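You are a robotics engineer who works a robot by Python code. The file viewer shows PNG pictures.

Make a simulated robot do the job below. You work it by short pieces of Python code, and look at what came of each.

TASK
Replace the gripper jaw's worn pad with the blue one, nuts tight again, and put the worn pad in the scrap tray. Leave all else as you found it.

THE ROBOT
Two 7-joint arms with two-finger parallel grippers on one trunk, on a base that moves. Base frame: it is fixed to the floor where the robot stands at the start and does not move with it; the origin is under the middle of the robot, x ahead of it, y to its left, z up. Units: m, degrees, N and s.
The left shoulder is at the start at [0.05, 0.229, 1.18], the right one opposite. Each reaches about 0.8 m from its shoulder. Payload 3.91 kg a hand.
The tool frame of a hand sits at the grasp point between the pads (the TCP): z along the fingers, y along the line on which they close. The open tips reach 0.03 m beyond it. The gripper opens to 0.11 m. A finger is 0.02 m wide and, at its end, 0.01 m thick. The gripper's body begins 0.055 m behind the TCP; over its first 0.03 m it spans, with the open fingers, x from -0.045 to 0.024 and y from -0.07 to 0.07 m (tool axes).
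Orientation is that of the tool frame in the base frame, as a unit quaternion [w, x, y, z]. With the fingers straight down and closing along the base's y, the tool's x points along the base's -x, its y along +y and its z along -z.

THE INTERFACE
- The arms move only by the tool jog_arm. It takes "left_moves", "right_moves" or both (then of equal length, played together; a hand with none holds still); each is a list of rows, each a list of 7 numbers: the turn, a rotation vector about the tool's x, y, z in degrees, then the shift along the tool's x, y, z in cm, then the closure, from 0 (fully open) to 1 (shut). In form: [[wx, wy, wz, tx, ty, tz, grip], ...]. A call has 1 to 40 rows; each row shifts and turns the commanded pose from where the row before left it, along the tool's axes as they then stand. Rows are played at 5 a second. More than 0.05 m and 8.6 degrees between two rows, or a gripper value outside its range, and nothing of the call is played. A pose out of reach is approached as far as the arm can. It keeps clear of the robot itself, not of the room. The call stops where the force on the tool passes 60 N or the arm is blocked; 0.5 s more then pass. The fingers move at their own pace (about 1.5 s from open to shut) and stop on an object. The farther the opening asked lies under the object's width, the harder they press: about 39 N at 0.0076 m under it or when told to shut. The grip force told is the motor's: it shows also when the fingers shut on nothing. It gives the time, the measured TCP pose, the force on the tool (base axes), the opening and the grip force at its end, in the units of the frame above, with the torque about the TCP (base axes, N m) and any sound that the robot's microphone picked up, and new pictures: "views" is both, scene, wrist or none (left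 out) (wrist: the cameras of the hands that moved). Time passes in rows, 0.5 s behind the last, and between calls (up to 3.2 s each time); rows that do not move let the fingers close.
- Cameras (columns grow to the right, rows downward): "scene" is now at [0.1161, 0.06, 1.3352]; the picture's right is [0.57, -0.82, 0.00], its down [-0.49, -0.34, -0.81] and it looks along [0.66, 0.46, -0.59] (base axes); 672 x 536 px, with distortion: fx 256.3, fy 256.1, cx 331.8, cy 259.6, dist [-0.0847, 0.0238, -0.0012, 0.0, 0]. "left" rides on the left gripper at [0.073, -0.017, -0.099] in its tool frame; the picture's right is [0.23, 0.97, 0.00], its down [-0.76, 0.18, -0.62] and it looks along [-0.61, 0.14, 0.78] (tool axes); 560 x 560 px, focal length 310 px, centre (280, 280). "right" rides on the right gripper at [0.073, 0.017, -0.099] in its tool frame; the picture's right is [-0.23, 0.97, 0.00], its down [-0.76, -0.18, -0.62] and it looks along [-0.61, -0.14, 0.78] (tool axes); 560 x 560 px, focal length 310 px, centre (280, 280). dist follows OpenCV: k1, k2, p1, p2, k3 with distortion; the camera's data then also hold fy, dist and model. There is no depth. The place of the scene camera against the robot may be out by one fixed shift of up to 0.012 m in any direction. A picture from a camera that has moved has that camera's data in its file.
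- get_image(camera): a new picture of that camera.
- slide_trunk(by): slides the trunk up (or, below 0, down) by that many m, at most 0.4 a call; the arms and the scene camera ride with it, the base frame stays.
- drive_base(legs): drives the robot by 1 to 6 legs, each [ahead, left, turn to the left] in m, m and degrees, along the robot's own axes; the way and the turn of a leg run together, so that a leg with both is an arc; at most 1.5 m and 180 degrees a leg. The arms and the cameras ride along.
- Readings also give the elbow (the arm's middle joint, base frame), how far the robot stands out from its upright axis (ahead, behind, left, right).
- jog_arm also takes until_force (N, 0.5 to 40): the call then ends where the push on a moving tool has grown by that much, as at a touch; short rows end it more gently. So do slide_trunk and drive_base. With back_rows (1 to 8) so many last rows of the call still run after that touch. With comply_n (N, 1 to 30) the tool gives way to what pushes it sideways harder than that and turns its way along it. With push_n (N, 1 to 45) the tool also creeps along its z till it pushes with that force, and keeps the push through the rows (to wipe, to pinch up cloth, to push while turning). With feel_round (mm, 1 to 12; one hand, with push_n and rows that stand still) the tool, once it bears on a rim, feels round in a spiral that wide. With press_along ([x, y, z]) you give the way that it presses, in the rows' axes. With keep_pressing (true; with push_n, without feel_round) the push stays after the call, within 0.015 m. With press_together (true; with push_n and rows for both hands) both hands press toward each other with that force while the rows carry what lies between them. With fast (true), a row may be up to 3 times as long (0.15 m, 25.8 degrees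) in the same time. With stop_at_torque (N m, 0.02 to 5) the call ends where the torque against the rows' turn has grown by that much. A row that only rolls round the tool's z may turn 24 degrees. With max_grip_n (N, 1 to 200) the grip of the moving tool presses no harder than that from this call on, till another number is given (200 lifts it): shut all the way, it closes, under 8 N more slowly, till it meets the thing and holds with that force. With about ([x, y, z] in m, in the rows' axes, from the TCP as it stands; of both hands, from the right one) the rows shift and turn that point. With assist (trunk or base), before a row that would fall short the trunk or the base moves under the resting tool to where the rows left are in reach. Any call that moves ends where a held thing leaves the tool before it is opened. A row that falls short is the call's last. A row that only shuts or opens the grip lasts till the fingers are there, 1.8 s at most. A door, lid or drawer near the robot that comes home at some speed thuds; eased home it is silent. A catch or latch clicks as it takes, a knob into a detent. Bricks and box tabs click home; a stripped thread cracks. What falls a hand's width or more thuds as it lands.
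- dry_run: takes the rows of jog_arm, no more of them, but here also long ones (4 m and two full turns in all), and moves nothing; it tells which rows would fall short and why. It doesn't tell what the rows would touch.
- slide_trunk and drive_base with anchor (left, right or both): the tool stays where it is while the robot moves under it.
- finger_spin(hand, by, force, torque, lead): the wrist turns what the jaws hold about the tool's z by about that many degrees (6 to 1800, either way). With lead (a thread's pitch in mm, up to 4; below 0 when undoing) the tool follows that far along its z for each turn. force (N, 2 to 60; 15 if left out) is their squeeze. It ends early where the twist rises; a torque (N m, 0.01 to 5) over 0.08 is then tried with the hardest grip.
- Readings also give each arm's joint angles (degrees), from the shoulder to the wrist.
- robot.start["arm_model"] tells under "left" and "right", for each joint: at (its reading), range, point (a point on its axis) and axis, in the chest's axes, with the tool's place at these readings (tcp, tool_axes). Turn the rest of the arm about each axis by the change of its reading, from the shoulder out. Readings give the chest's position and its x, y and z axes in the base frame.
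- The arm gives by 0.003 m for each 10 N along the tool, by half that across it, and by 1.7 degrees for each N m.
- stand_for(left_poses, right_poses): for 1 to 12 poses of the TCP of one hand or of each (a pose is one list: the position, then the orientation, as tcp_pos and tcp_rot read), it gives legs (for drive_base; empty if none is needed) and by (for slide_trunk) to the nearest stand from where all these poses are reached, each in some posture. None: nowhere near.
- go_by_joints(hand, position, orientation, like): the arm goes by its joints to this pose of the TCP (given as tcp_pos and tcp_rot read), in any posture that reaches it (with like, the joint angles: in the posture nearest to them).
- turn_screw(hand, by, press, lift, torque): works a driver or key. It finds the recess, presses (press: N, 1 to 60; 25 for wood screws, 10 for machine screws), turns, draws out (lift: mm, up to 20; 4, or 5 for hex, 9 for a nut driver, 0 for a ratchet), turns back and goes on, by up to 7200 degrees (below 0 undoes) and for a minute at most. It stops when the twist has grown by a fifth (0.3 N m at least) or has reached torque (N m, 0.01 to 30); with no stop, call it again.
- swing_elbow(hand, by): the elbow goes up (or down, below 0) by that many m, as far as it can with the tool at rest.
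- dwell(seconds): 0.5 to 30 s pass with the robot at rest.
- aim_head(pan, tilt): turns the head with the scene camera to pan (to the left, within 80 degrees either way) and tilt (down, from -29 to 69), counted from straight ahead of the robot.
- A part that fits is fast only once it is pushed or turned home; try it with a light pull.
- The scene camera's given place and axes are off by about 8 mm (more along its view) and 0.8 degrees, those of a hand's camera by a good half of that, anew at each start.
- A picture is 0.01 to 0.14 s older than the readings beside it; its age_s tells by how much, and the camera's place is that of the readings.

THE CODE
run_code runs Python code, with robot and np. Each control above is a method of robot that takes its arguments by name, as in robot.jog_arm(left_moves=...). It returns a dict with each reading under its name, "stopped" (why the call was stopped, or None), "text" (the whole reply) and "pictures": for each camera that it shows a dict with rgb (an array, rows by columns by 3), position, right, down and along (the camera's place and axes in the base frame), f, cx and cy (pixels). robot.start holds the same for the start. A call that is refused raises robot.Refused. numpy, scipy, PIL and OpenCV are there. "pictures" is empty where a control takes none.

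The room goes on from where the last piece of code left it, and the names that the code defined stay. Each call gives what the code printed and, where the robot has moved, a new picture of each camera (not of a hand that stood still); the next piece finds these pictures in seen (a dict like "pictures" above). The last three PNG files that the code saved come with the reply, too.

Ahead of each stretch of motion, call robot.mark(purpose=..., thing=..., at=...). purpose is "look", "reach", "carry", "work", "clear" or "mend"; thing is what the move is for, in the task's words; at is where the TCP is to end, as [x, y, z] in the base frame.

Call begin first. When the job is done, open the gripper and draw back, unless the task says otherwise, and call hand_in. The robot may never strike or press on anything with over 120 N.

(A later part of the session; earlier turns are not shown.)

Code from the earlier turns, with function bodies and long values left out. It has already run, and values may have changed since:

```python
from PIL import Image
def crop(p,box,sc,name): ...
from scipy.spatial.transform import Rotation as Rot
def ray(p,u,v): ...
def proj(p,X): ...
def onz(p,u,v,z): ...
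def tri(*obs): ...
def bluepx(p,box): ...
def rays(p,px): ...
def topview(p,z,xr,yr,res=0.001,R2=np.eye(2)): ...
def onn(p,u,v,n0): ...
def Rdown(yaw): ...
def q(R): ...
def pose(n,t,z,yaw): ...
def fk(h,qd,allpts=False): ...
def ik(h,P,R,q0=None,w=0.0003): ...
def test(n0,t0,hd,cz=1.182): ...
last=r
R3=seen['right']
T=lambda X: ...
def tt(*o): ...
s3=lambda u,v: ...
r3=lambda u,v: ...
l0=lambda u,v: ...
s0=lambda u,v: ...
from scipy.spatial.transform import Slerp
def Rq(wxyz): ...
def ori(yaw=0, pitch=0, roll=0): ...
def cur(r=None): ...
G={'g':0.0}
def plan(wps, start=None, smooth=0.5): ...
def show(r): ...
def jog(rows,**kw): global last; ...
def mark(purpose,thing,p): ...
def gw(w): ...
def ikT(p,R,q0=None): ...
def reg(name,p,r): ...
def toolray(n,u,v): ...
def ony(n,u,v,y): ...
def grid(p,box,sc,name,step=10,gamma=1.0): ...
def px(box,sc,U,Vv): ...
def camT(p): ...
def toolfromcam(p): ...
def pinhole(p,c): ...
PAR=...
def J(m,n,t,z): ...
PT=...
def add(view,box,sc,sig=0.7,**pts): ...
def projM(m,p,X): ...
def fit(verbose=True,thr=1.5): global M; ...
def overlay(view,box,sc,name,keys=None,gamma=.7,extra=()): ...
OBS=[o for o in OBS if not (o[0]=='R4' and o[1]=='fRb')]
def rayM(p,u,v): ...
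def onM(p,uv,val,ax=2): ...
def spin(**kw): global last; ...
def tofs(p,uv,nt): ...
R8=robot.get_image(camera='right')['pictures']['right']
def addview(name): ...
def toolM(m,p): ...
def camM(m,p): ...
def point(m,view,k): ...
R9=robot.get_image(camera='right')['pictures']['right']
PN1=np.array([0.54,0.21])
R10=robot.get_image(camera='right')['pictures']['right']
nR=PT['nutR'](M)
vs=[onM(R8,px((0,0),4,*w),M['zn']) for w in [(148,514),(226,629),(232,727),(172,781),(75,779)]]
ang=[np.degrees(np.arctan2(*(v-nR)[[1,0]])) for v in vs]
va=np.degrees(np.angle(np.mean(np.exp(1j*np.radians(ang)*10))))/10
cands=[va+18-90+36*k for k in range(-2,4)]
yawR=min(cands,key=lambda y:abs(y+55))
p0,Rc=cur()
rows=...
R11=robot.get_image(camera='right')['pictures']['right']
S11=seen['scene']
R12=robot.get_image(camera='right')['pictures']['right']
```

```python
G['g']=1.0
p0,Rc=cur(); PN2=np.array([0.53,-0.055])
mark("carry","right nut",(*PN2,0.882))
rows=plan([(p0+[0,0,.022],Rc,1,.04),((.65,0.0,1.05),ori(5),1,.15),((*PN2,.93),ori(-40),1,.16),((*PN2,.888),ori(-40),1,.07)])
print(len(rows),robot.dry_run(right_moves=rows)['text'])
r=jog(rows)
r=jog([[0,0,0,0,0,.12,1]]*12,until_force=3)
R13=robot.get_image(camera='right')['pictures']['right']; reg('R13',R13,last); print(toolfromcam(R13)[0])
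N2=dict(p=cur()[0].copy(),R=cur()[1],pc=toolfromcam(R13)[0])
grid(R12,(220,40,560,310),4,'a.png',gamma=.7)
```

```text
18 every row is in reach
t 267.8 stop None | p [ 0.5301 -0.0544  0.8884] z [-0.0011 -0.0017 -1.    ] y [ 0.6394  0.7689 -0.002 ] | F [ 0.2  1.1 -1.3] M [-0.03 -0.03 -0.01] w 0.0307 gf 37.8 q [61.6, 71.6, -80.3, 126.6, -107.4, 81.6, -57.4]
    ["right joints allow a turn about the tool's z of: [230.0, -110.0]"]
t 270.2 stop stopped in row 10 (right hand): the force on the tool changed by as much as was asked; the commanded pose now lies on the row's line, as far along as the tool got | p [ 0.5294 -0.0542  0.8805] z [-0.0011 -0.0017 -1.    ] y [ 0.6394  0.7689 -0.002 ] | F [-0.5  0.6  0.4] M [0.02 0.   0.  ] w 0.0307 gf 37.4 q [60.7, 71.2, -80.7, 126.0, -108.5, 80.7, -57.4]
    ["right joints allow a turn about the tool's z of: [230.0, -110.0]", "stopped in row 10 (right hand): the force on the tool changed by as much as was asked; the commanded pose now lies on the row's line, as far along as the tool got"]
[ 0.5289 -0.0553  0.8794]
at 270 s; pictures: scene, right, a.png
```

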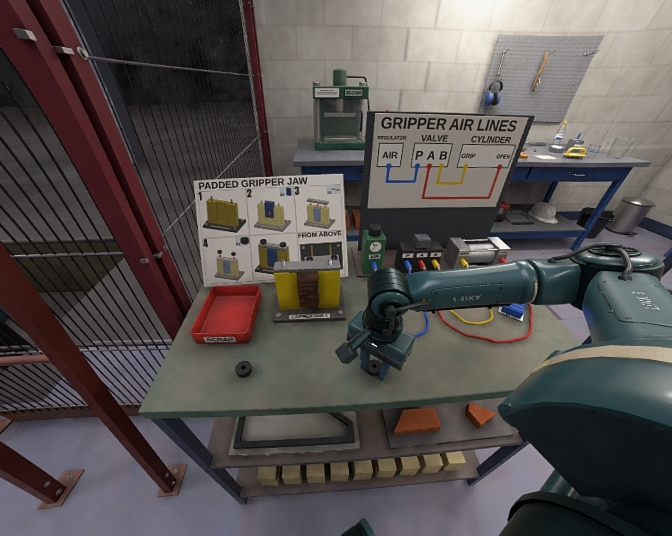

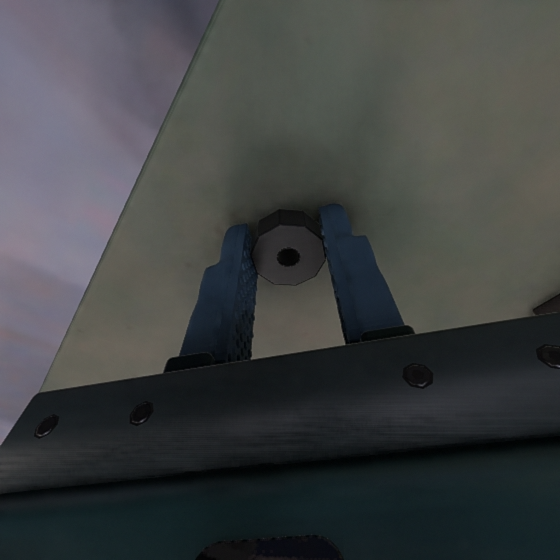

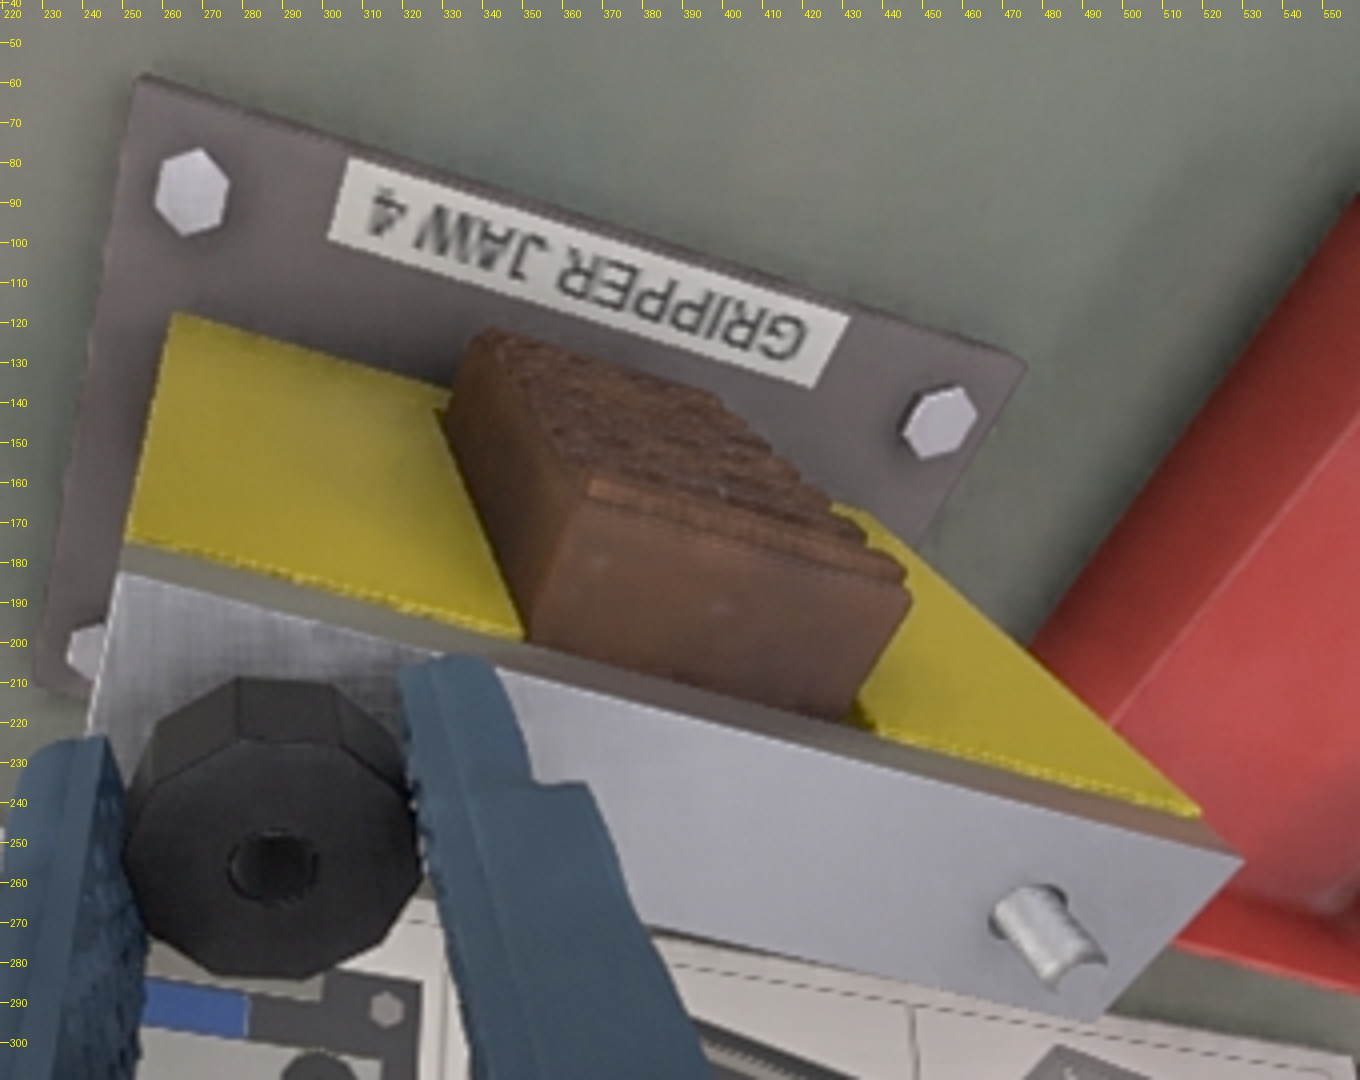

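```python
addview('R12'); addview('R11')
PAR.update(zs=(.997,1))
PT.update(holeL=lambda m:J(m,m['nn'],m['nt'],m['zbar']),holeR=lambda m:J(m,m['nn'],-m['nt'],m['zbar']),studL=lambda m:J(m,m['nn'],m['nt'],m['zs']),studR=lambda m:J(m,m['nn'],-m['nt'],m['zs']),scBR=lambda m:J(m,m['bb']-m['si'],-m['bw']+m['si'],m['zb']+m['sh']))
add('R12',(220,40),4,baseFR=(136,78),baseFL=(1028,365),scFR=(192,192),scFL=(939,422),lFR=(349,157),lBR=(327,238),lFL=(850,316),lBL=(814,388),yFR=(173,311),yTR=(125,540),yTL=(1202,815),barFR=(118,573),barFL=(1246,860),barBL=(1098,1021),holeL=(1028,914),studL=(1080,975),fLa=(106,736),fRa=(400,674))
add('R12',(220,40),4,1.5,padR=(583,503),padL=(912,595))
add('R11',(150,60),4,scFR=(339,460),scBR=(783,496),nutR=(537,775),baseFR=(277,509),fLa=(298,676),fRa=(771,569))
add('R11',(150,60),4,1.5,padR=(280,347))
OBS=[o for o in OBS if not (o[0] in('R4','R3') and o[1][:3]=='pad')]
fit()
B=J(M,(M['barf']+M['barb'])/2,0,M['zy']+.0015+.03); print(B)
p0,Rc=cur()
mark("clear","right nut",p0+[0,0,.04])
r=jog([[0,0,0,0,0,0,gw(.052)]])
mark("reach","clamp bar",B)
yb=-90+np.degrees(M['yaw'])
rows=plan([(p0+[0,0,.05],Rc,gw(.052),.12),((.61,.0,1.05),ori(-65),gw(.052),.18),((B[0],B[1],1.06),ori(yb),gw(.052),.16),(B+[0,0,.001],ori(yb),gw(.052),.06)])
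print(len(rows),robot.dry_run(right_moves=rows)['text'])
r=jog(rows)
R14=robot.get_image(camera='right')['pictures']['right']; reg('R14',R14,last); print(toolfromcam(R14)[0])
overlay('R14',(150,0,420,380),3,'a.png')
```

```text
hx=-0.0030(0.3) hy=-0.0021(0.4) hz=0.0079(0.5) ha=-0.0076(1.9) hb=-0.0009(1.7) hc=0.0097(1.7) sx=0.0030(5.3) sy=-0.0087(5.7) sz=0.0131(4.2) sa=0.0075(9.5) sb=0.0088(8.7) sc=0.0047(5.3) hcx=-0.0000(500.0) n0=0.7032(0.4) t0=0.0775(0.4) yaw=0.0028(2.3) zb=0.8606(1.3) bw=0.0885(0.4) bf=-0.0337(0.3) bb=0.0828(0.5) si=0.0130(0.2) sh=0.0046(0.6) lw=0.0499(0.3) lf=-0.0324(0.3) lb=-0.0192(0.3) jw=0.0744(0.3) zbar=0.9879(0.9) barf=0.0007(0.3) barb=0.0298(0.4) nn=0.0155(0.3) nt=0.0527(0.3) zn=1.0064(0.8) pw=0.0227(0.4) pf=-0.0150(0.4) pz=0.9715(1.3) pz0=0.8800(1000.0) fa=0.0092(0.1) fz=0.0299(0.5) R3x=0.0002(0.6) R3y=-0.0002(0.6) R3z=0.0003(0.6) R3a=-0.0016(1.9) R3b=-0.0013(1.9) R3c=0.0004(1.8) R4x=-0.0002(0.4) R4y=0.0008(0.5) R4z=-0.0001(0.5) R4a=0.0010(1.6) R4b=0.0004(1.6) R4c=-0.0002(1.7) R5x=-0.0002(0.4) R5y=-0.0002(0.5) R5z=0.0002(0.5) R5a=0.0005(1.7) R5b=-0.0006(1.6) R5c=0.0001(1.8) R8x=0.0002(0.4) R8y=-0.0004(0.4) R8z=0.0004(0.4) R8a=-0.0000(1.6) R8b=0.0001(1.6) R8c=0.0006(1.6) zy=0.9780(1.0) zn8=1.0112(1.0) R12x=0.0001(0.4) R12y=-0.0010(0.6) R12z=-0.0006(0.5) R12a=-0.0002(1.7) R12b=-0.0015(1.7) R12c=-0.0008(1.6) R11x=-0.0001(0.4) R11y=0.0011(0.5) R11z=-0.0002(0.5) R11a=0.0004(1.8) R11b=-0.0005(1.7) R11c=-0.0001(1.9) zs=1.0010(0.9)
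R5 fLb [1.1 2.2]
R8 padR [ 0.2 -2.3]
R8 padL [-0.8  2.8]
R12 yTR [ 0.3 -1.6]
R12 fRa [-2.2 -0.4]
R11 padR [-1.2 -1.9]
[0.7185 0.0775 1.0095]
t 271.0 stop None | p [ 0.5294 -0.0542  0.8805] z [-0.0011 -0.0017 -1.    ] y [ 0.6394  0.7689 -0.002 ] | F [-0.4 -0.  -0.5] M [-0.02 -0.    0.01] w 0.0518 gf 0.0 q [60.7, 71.2, -80.7, 126.0, -108.5, 80.7, -57.4]
    ["right joints allow a turn about the tool's z of: [230.0, -110.0]"]
18 every row is in reach
t 274.9 stop None | p [0.718  0.0751 1.0114] z [ 0.0067  0.0043 -1.    ] y [ 1.     -0.0009  0.0067] | F [-0.3  0.3  0.4] M [-0.02  0.01  0.  ] w 0.0518 gf 0.1 q [83.4, 37.7, -75.2, 72.6, -98.5, 98.4, -29.0]
    ["right joints allow a turn about the tool's z of: [200.0, -140.0]"]
[0.719  0.0761 1.0112]
at 275 s; pictures: scene, right, a.png
```

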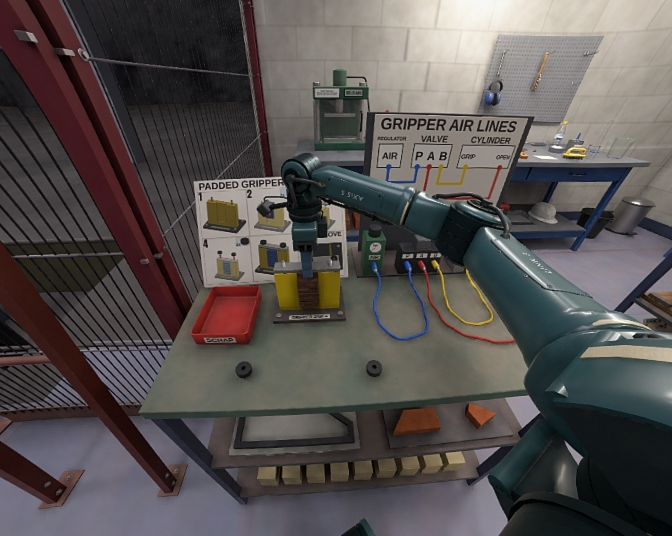

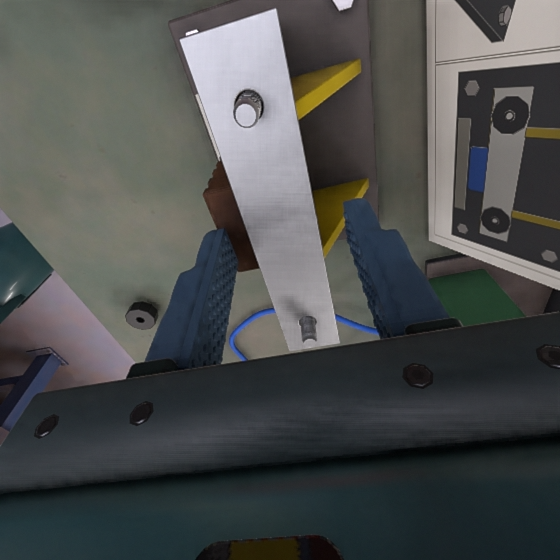

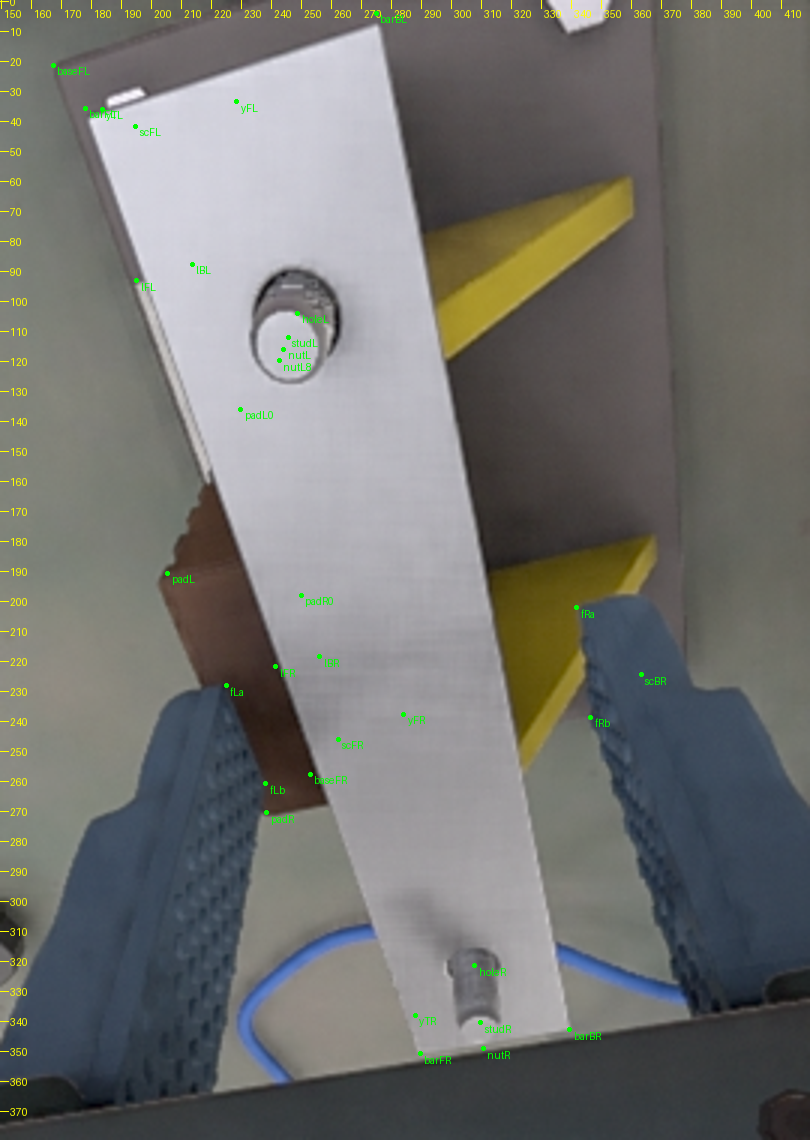

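```python
addview('R14')
add('R14',(150,0),3,barFL=(89,120),barBL=(378,25),holeL=(295,318),studL=(289,345),holeR=(474,965),studR=(479,1028),barBR=(571,1031),barFR=(419,1055),baseFL=(54,66),fLa=(223,686),fRa=(578,604))
fit()
tp,tR=toolM(M,R14); print(tp,tR.apply([0,0,1]),tR.apply([0,1,0]))
B=J(M,(M['barf']+M['barb'])/2,0,M['zy']+.0015+.03); print(B,tR.inv().apply(B-tp))
```

```text
hx=-0.0029(0.2) hy=-0.0022(0.4) hz=0.0080(0.5) ha=-0.0084(1.7) hb=-0.0012(1.6) hc=0.0101(1.6) sx=0.0030(5.3) sy=-0.0083(5.7) sz=0.0140(4.2) sa=0.0080(9.5) sb=0.0090(8.7) sc=0.0051(5.3) hcx=0.0000(500.0) n0=0.7032(0.4) t0=0.0773(0.4) yaw=0.0022(2.2) zb=0.8608(1.2) bw=0.0884(0.4) bf=-0.0336(0.3) bb=0.0828(0.5) si=0.0130(0.2) sh=0.0046(0.6) lw=0.0498(0.3) lf=-0.0323(0.3) lb=-0.0191(0.3) jw=0.0742(0.3) zbar=0.9878(0.8) barf=0.0008(0.3) barb=0.0299(0.3) nn=0.0154(0.3) nt=0.0527(0.2) zn=1.0064(0.8) pw=0.0227(0.4) pf=-0.0150(0.4) pz=0.9715(1.3) pz0=0.8800(1000.0) fa=0.0092(0.1) fz=0.0299(0.5) R3x=0.0002(0.6) R3y=-0.0002(0.6) R3z=0.0003(0.6) R3a=-0.0017(1.9) R3b=-0.0014(1.9) R3c=0.0004(1.8) R4x=-0.0003(0.4) R4y=0.0007(0.4) R4z=-0.0002(0.5) R4a=0.0012(1.6) R4b=0.0003(1.6) R4c=-0.0003(1.7) R5x=-0.0002(0.3) R5y=-0.0003(0.4) R5z=0.0002(0.5) R5a=0.0007(1.6) R5b=-0.0007(1.6) R5c=0.0001(1.8) R8x=0.0002(0.3) R8y=-0.0006(0.4) R8z=0.0004(0.4) R8a=-0.0002(1.5) R8b=0.0001(1.5) R8c=0.0005(1.5) zy=0.9781(0.9) zn8=1.0112(1.0) R12x=0.0000(0.4) R12y=-0.0010(0.6) R12z=-0.0007(0.4) R12a=-0.0004(1.7) R12b=-0.0012(1.6) R12c=-0.0010(1.5) R11x=-0.0002(0.4) R11y=0.0010(0.5) R11z=-0.0002(0.5) R11a=0.0006(1.8) R11b=-0.0007(1.7) R11c=-0.0001(1.9) zs=1.0012(0.8) R14x=0.0001(0.3) R14y=0.0005(0.3) R14z=-0.0000(0.4) R14a=-0.0006(1.7) R14b=0.0004(1.8) R14c=0.0004(1.5)
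R5 fLb [1.1 2.3]
R8 padR [ 0.3 -2.2]
R8 padL [-0.8  2.9]
R12 fRa [-2.2 -0.5]
R11 padR [-1.2 -1.9]
[0.7191 0.0766 1.0112] [ 0.0038  0.0033 -1.    ] [1.     0.001  0.0038]
[0.7186 0.0774 1.0096] [ 0.0008 -0.0006  0.0016]
at 275 s; pictures: none, as the robot has not moved
```

```python
mark("reach","clamp bar",B)
r=jog([[0,0,0,.08,-.06,.14,gw(.042)],[0,0,0,0,0,0,1],[0,0,0,0,0,0,1]])
R15=robot.get_image(camera='right')['pictures']['right']; reg('R15',R15,last)
BAR=dict(p=cur()[0].copy(),R=cur()[1],pc=toolfromcam(R15)[0])
PB=np.array([0.555,0.077])
mark("carry","clamp bar",(*PB,0.8795))
if 0.027<r['right_grip_width']<0.032:
    r=jog([[0,0,0,0,0,-.3,1]]+[[0,0,0,0,0,-.5,1]]*6,until_force=10)
R16=robot.get_image(camera='right')['pictures']['right']; reg('R16',R16,last)
a=grid(R15,(150,0,420,380),3,None,gamma=.7); b=grid(R16,(150,0,420,380),3,None,gamma=.7)
Image.fromarray(np.hstack([np.array(a),np.array(b)])).save('a.png')
```

```text
t 275.8 stop None | p [0.7187 0.0766 1.0094] z [ 0.0078  0.0026 -1.    ] y [1.     0.0019 0.0078] | F [0.8 0.6 0.4] M [ 0.02 -0.02  0.01] w 0.0296 gf 39.0 q [83.2, 37.6, -75.2, 72.7, -98.6, 98.1, -28.9]
    ["right joints allow a turn about the tool's z of: [200.0, -140.0]"]
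t 277.6 stop None | p [0.7183 0.0772 1.043 ] z [ 0.0051  0.0032 -1.    ] y [1.     0.0019 0.0051] | F [-0.3  0.3 -3.4] M [0.   0.   0.01] w 0.0294 gf 38.8 q [86.5, 37.2, -74.2, 72.0, -97.2, 101.7, -28.9]
    ["right joints allow a turn about the tool's z of: [200.0, -140.0]"]
at 278 s; pictures: scene, right, a.png
```

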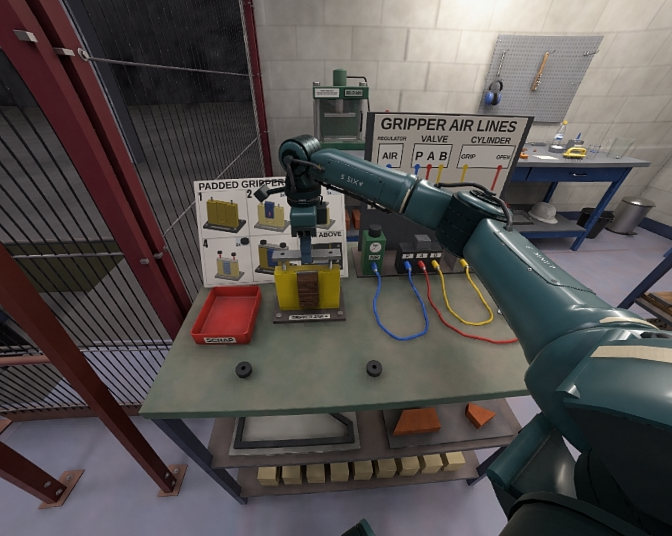

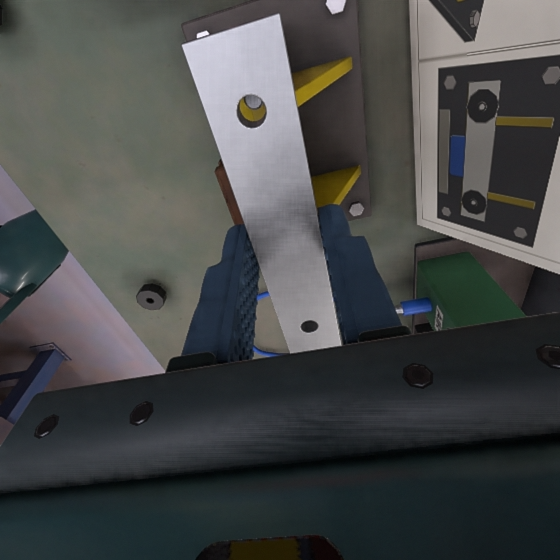

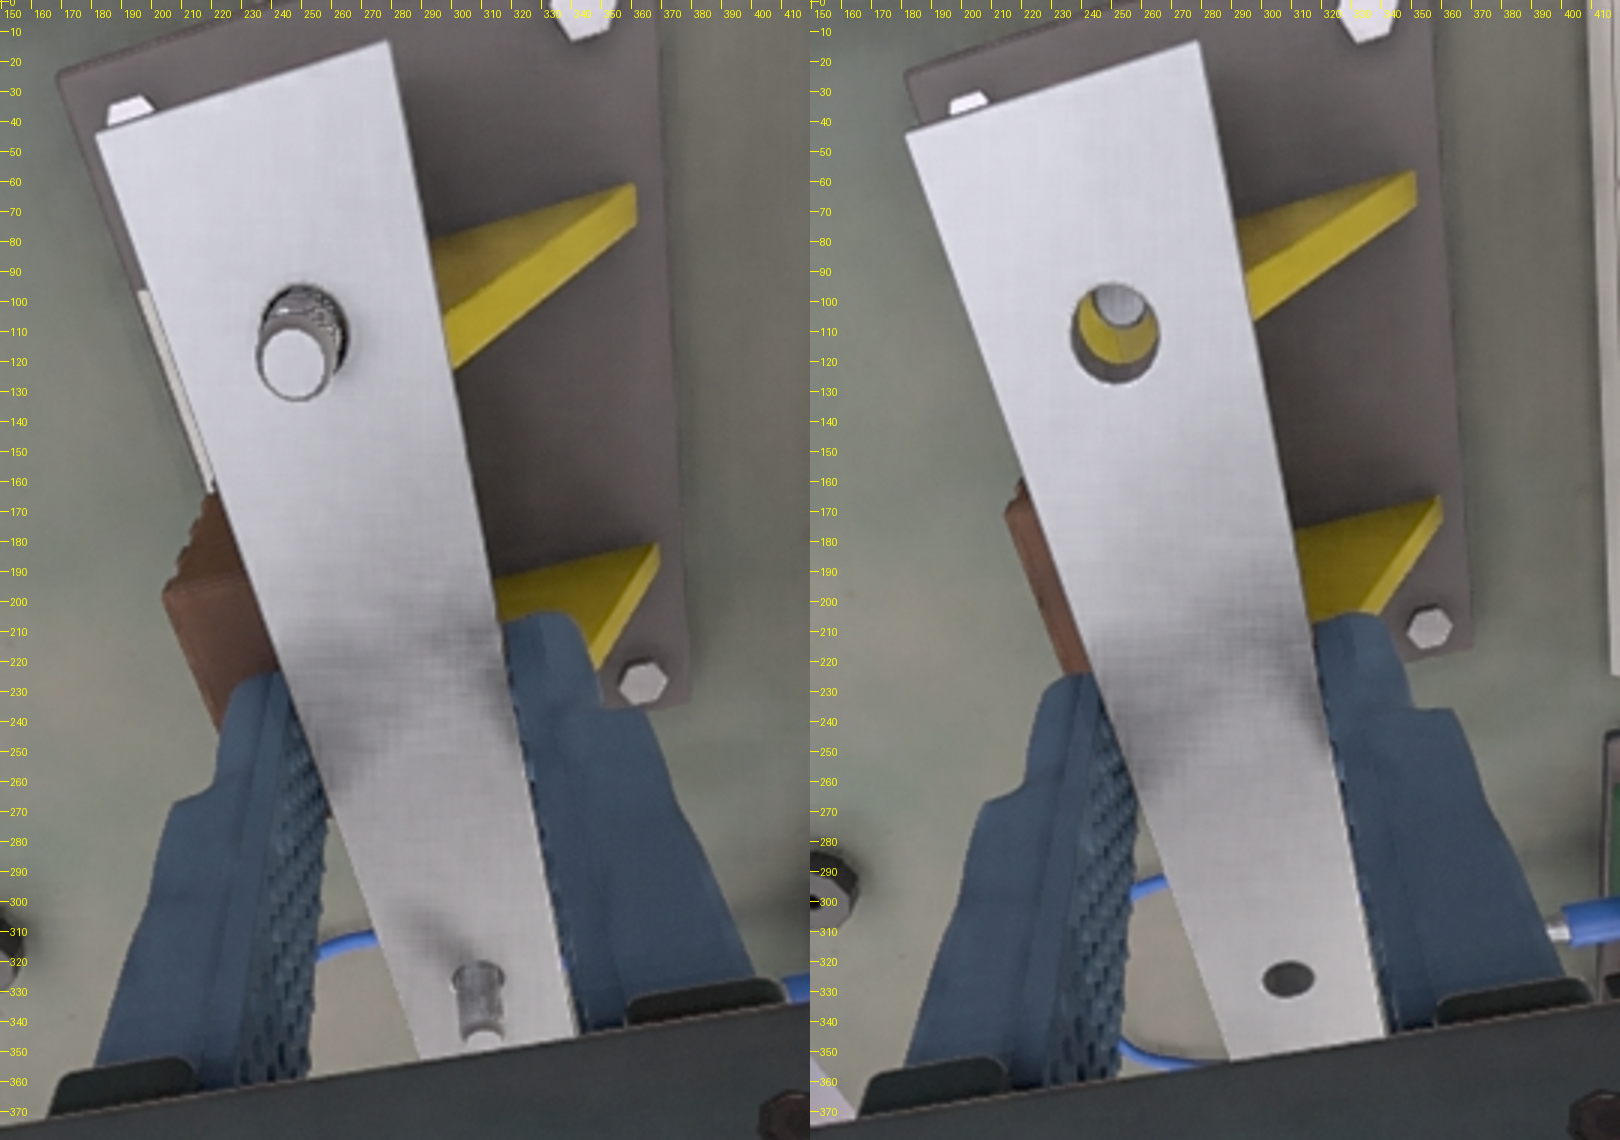

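```python
BARUP=dict(p=cur()[0].copy(),R=cur()[1],pc=toolfromcam(R16)[0])
rows=plan([((.65,.077,1.048),ori(-90),1,.14),((*PB,.94),ori(-90),1,.16),((*PB,.887),ori(-90),1,.08)])
print(len(rows),robot.dry_run(right_moves=rows)['text'])
r=jog(rows)
r=jog([[0,0,0,0,0,.12,1]]*12,until_force=4)
R17=robot.get_image(camera='right')['pictures']['right']; reg('R17',R17,last); print(toolfromcam(R17)[0])
BART=dict(p=cur()[0].copy(),R=cur()[1],pc=toolfromcam(R17)[0])
S17=robot.get_image(camera='scene')['pictures']['scene']; reg('S17',S17,last)
grid(S17,(260,235,360,330),10,'a.png',gamma=.7)
grid(S11,(480,275,550,335),12,'b.png',gamma=.8)
```

```text
13 every row is in reach
t 280.7 stop None | p [0.5554 0.0772 0.8869] z [-0.0011  0.0017 -1.    ] y [ 1.     -0.0009 -0.0011] | F [-0.3  0.  -2.8] M [-0.01  0.02  0.02] w 0.0294 gf 39.5 q [68.5, 45.5, -82.6, 108.7, -106.6, 87.0, 0.0]
    ["right joints allow a turn about the tool's z of: [180.0, -170.0]"]
t 282.7 stop stopped in row 8 (right hand): the force on the tool changed by as much as was asked; the commanded pose now lies on the row's line, as far along as the tool got | p [0.5562 0.076  0.8804] z [ 0.  0. -1.] y [1.     0.0019 0.    ] | F [ 0.6 -0.6 -2.5] M [-0.02  0.03  0.  ] w 0.0294 gf 39.0 q [67.8, 45.4, -83.0, 108.2, -107.3, 86.4, -0.2]
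    ["right joints allow a turn about the tool's z of: [190.0, -170.0]", "stopped in row 8 (right hand): the force on the tool changed by as much as was asked; the commanded pose now lies on the row's line, as far along as the tool got"]
[0.5559 0.0763 0.8797]
at 283 s; pictures: scene, right, a.png, b.png
```

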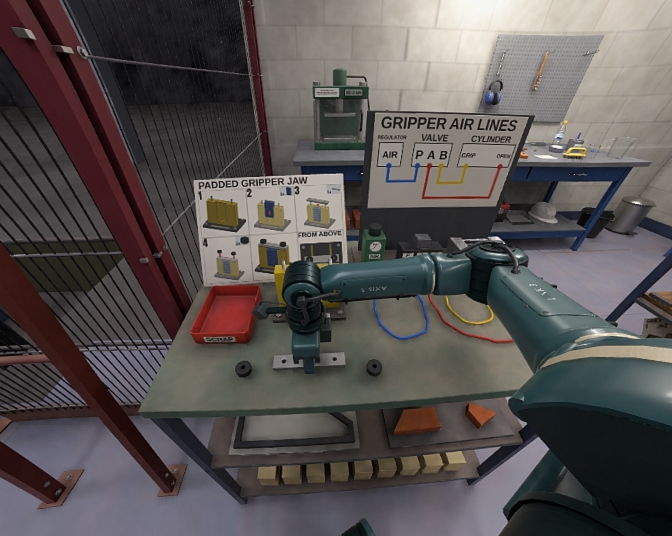

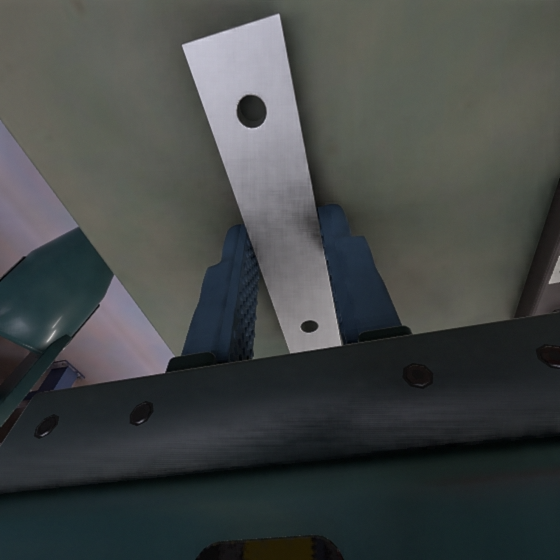

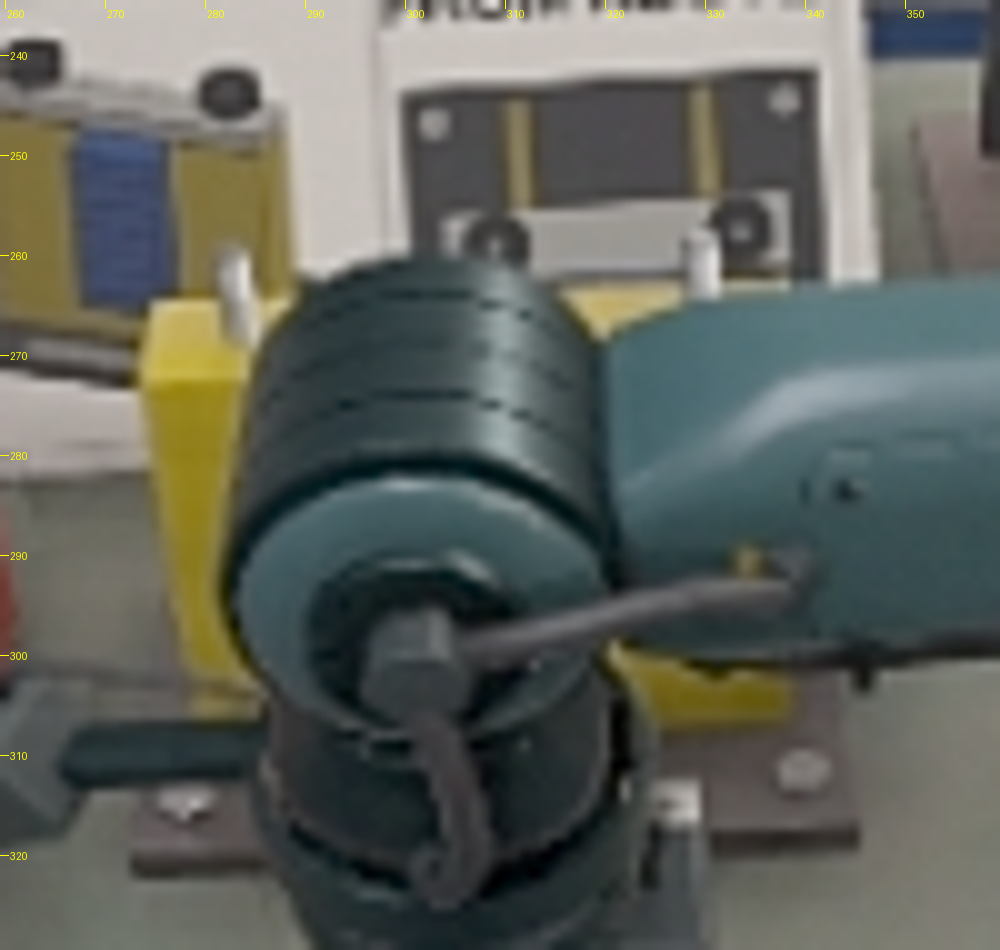

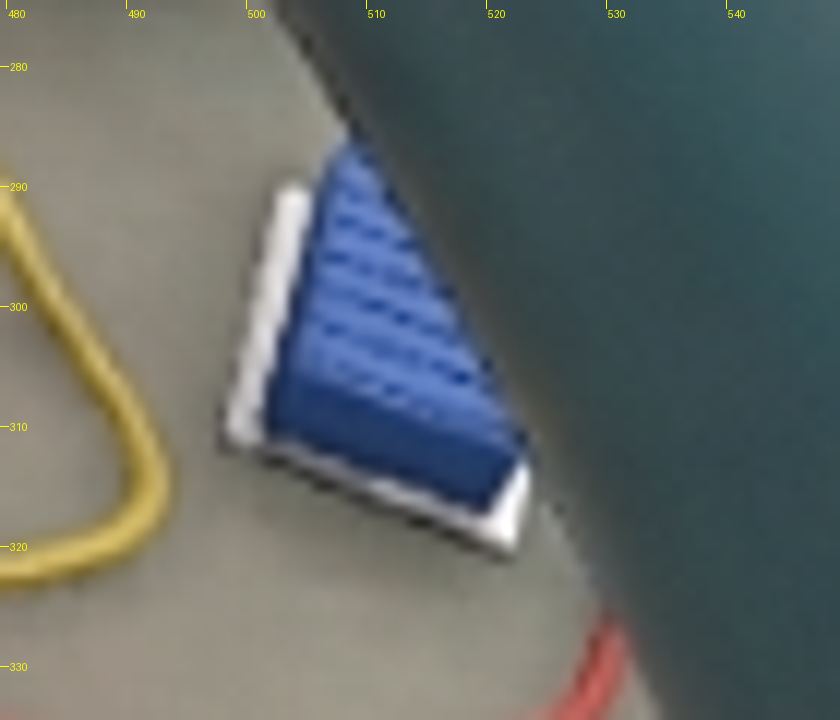

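```python
bx=(480,275)
pl=[onM(S11,px(bx,12,*w),.852) for w in [(228,440),(516,545),(283,186)]]; print(pl,np.linalg.norm(pl[0]-pl[1]),np.linalg.norm(pl[0]-pl[2]),np.degrees(np.arctan2(*(pl[2]-pl[0])[[1,0]])),np.degrees(np.arctan2(*(pl[0]-pl[1])[[1,0]]))-90)
BC=(pl[1]+pl[2])/2; print(BC)
print('tray',[onM(R3,w,.878) for w in ((192,259),(290,278),(265,350),(184,340))])
print('tray R9',[onM(R9,w,.878) for w in ((462,0),(365,232),(486,251))])
def follow(wps,q0=None,start=None,n=8):
    q0=np.array(last['right_joint angles'] if q0 is None else q0); p,R=start or cur()
    for name,p2,R2 in wps:
        sl=Slerp([0,1],Rot.concatenate([R,R2])); em=0
        for s in np.arange(1,n+1)/n:
            q0,e=ikT(p+(np.array(p2)-p)*s,sl(s),q0); em=max(em,e)
        p,R=np.array(p2),R2; print(name,q0.round(0),round(em,4))
for TH in (50,58):
  print(TH)
  follow([('pre',(.62,.077,1.0),ori(0,TH,180)),('pad',(.671,.077,.95),ori(0,TH,180)),('up',(.671,.077,1.07),ori(0,TH,180)),('mid',(.62,.2,1.02),ori(10,45,90)),('tray',(.665,.27,.89),ori(10,90-TH,0)),('up',(.6,.2,1.0),ori(10,90-TH,0)),('m',(.58,-.1,1.0),ori(-10,90-TH,0)),('blue',(.65,-.43,.89),ori(-33,90-TH,0)),('up',(.62,-.4,1.0),ori(-33,90-TH,0)),('mid',(.6,-.15,1.05),ori(-15,45,90)),('up',(.671,.077,1.07),ori(0,TH,180))],n=5)
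```

```text
[array([ 0.6659, -0.4108,  0.852 ]), array([ 0.632 , -0.4565,  0.852 ]), array([ 0.7433, -0.4726,  0.852 ])] 0.0568812888588395 0.0991386607590677 -38.6031361266005 -36.55168737492643
[ 0.6877 -0.4646  0.852 ]
tray [array([0.6186, 0.2098, 0.878 ]), array([0.6191, 0.34  , 0.878 ]), array([0.7771, 0.3395, 0.878 ]), array([0.7827, 0.2078, 0.878 ])]
tray R9 [array([0.6131, 0.2172, 0.878 ]), array([0.7731, 0.2191, 0.878 ]), array([0.7701, 0.3411, 0.878 ])]
50
pre [  63.   43.  -72.  125. -158.  108.   92.] 0.0
pad [  60.   44.  -75.  114. -162.   94.   90.] 0.0
up [  72.   44.  -66.  118. -149.  106.   82.] 0.0
mid [  86.   27.  -90.  107. -139.   94.    6.] 0.0
tray [  87.   10. -113.   75. -130.   67.  -79.] 0.0
up [ 101.   23. -109.  107. -124.   83.  -73.] 0.0
m [  89.   81.  -98.  144. -136.   93.  -78.] 0.0042
blue [  78.  111. -110.  106. -143.   45.  -93.] 0.0
up [  78.  122.  -91.  121. -130.   61. -106.] 0.0
mid [  87.   91.  -85.  144. -133.   95.    3.] 0.0035
up [  80.   46.  -76.  118. -144.  102.   88.] 0.0
58
pre [  70.   44.  -85.  126. -164.  107.   99.] 0.0
pad [  76.   44.  -98.  115. -164.   92.  106.] 0.0
up [  88.   46.  -89.  120. -149.  100.   96.] 0.0
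mid [  99.   25. -105.  107. -130.   86.   15.] 0.0
tray [  92.    7. -120.   71. -113.   61.  -85.] 0.0
up [ 109.   21. -117.  104. -110.   73.  -76.] 0.0
m [ 124.   80. -131.  141. -124.   86.  -79.] 0.0
blue [ 116.  118. -127.  102. -132.   61. -121.] 0.0
up [ 115.  123. -107.  117. -126.   82. -125.] 0.0
mid [ 109.   91. -107.  144. -133.   95.    3.] 0.0035
up [  93.   46.  -95.  120. -147.   97.   99.] 0.0
at 283 s; pictures: none, as the robot has not moved
```

```python
TH=50; yj=np.degrees(M['yaw']); RP=ori(yj,TH,180); zt_=RP.apply([0,0,1])
off=0.03*np.sin(np.radians(TH))+0.0092*np.cos(np.radians(TH))
GP=J(M,-off-.002,0,0.95); print(GP)
p0,Rc=cur()
mark("clear","clamp bar",p0+[0,0,.04])
r=jog([[0,0,0,0,0,0,gw(.05)]])
mark("reach","worn pad",GP)
rows=plan([(p0+[0,0,.045],Rc,gw(.05),.12),((.585,.077,.99),ori(-150,-20*0)*Rot.identity(),gw(.06),.15) if False else ((.585,.077,.99),Slerp([0,1],Rot.concatenate([Rc,RP]))(0.6),gw(.066),.15),(GP-.03*zt_,RP,gw(.066),.1)])
print(len(rows),robot.dry_run(right_moves=rows)['text'])
r=jog(rows)
R18=robot.get_image(camera='right')['pictures']['right']; reg('R18',R18,last); print(toolfromcam(R18)[0])
overlay('R18',(90,20,470,330),3,'a.png')
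```

```text
[0.6723 0.0773 0.95  ]
t 283.7 stop None | p [0.5556 0.0767 0.8795] z [ 0.  0. -1.] y [ 1.     -0.0009  0.    ] | F [-0.  -0.1 -0.1] M [0.01 0.   0.01] w 0.0508 gf 0.0 q [67.9, 45.4, -82.9, 108.0, -107.3, 86.4, -0.3]
    ["right joints allow a turn about the tool's z of: [190.0, -170.0]"]
18 every row is in reach
t 287.8 stop None | p [0.6478 0.0757 0.9715] z [ 0.764   0.0023 -0.6452] y [ 0.003 -1.     0.   ] | F [-0.2  0.2  1. ] M [-0.01  0.02  0.02] w 0.0654 gf 0.1 q [66.8, 45.4, -80.7, 119.2, -157.2, 98.1, 95.1]
    ["right joints allow a turn about the tool's z of: [80.0, -300.0]"]
[0.6494 0.0757 0.9714]
at 288 s; pictures: scene, right, a.png
```

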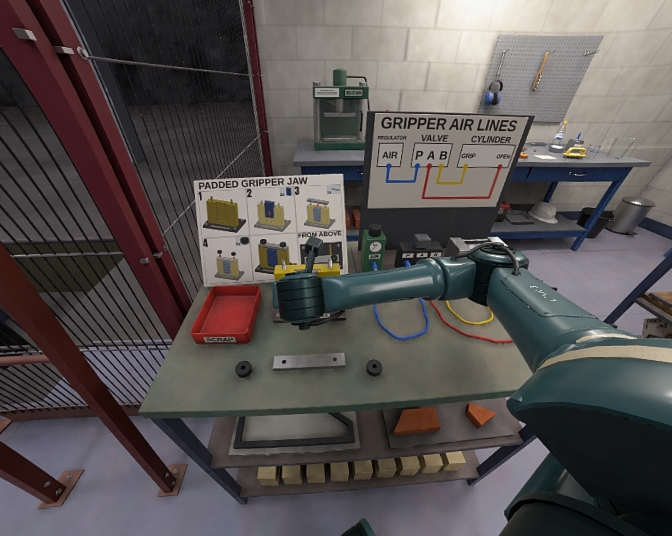

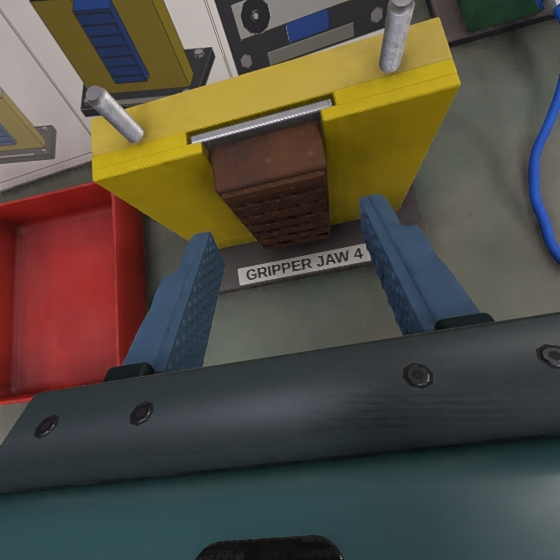

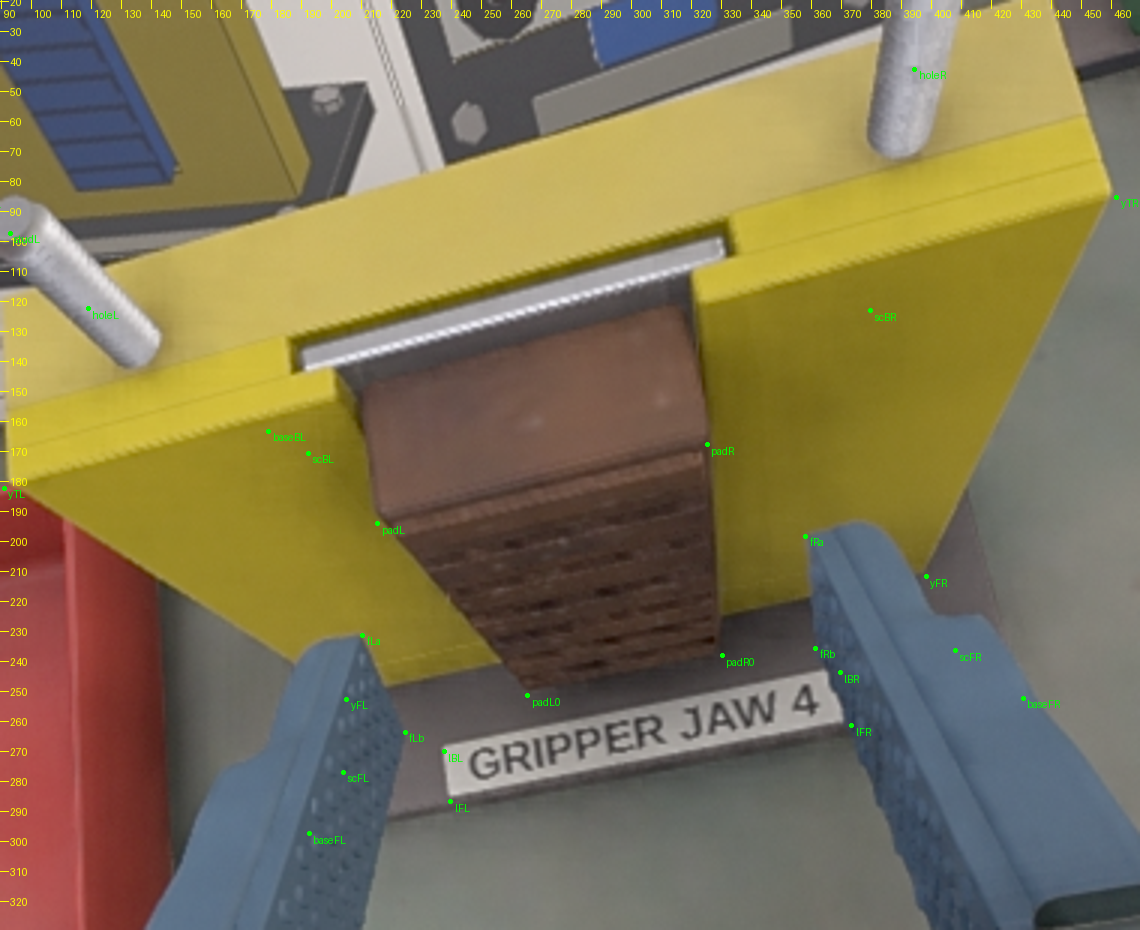

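```python
grid(R18,(175,80,345,200),8,'a.png',gamma=.8)
grid(R18,(70,70,160,200),7,'b.png',gamma=.8)
grid(R18,(370,0,480,100),7,'c.png',gamma=.8)
```

```text
at 288 s; pictures: a.png, b.png, c.png
```

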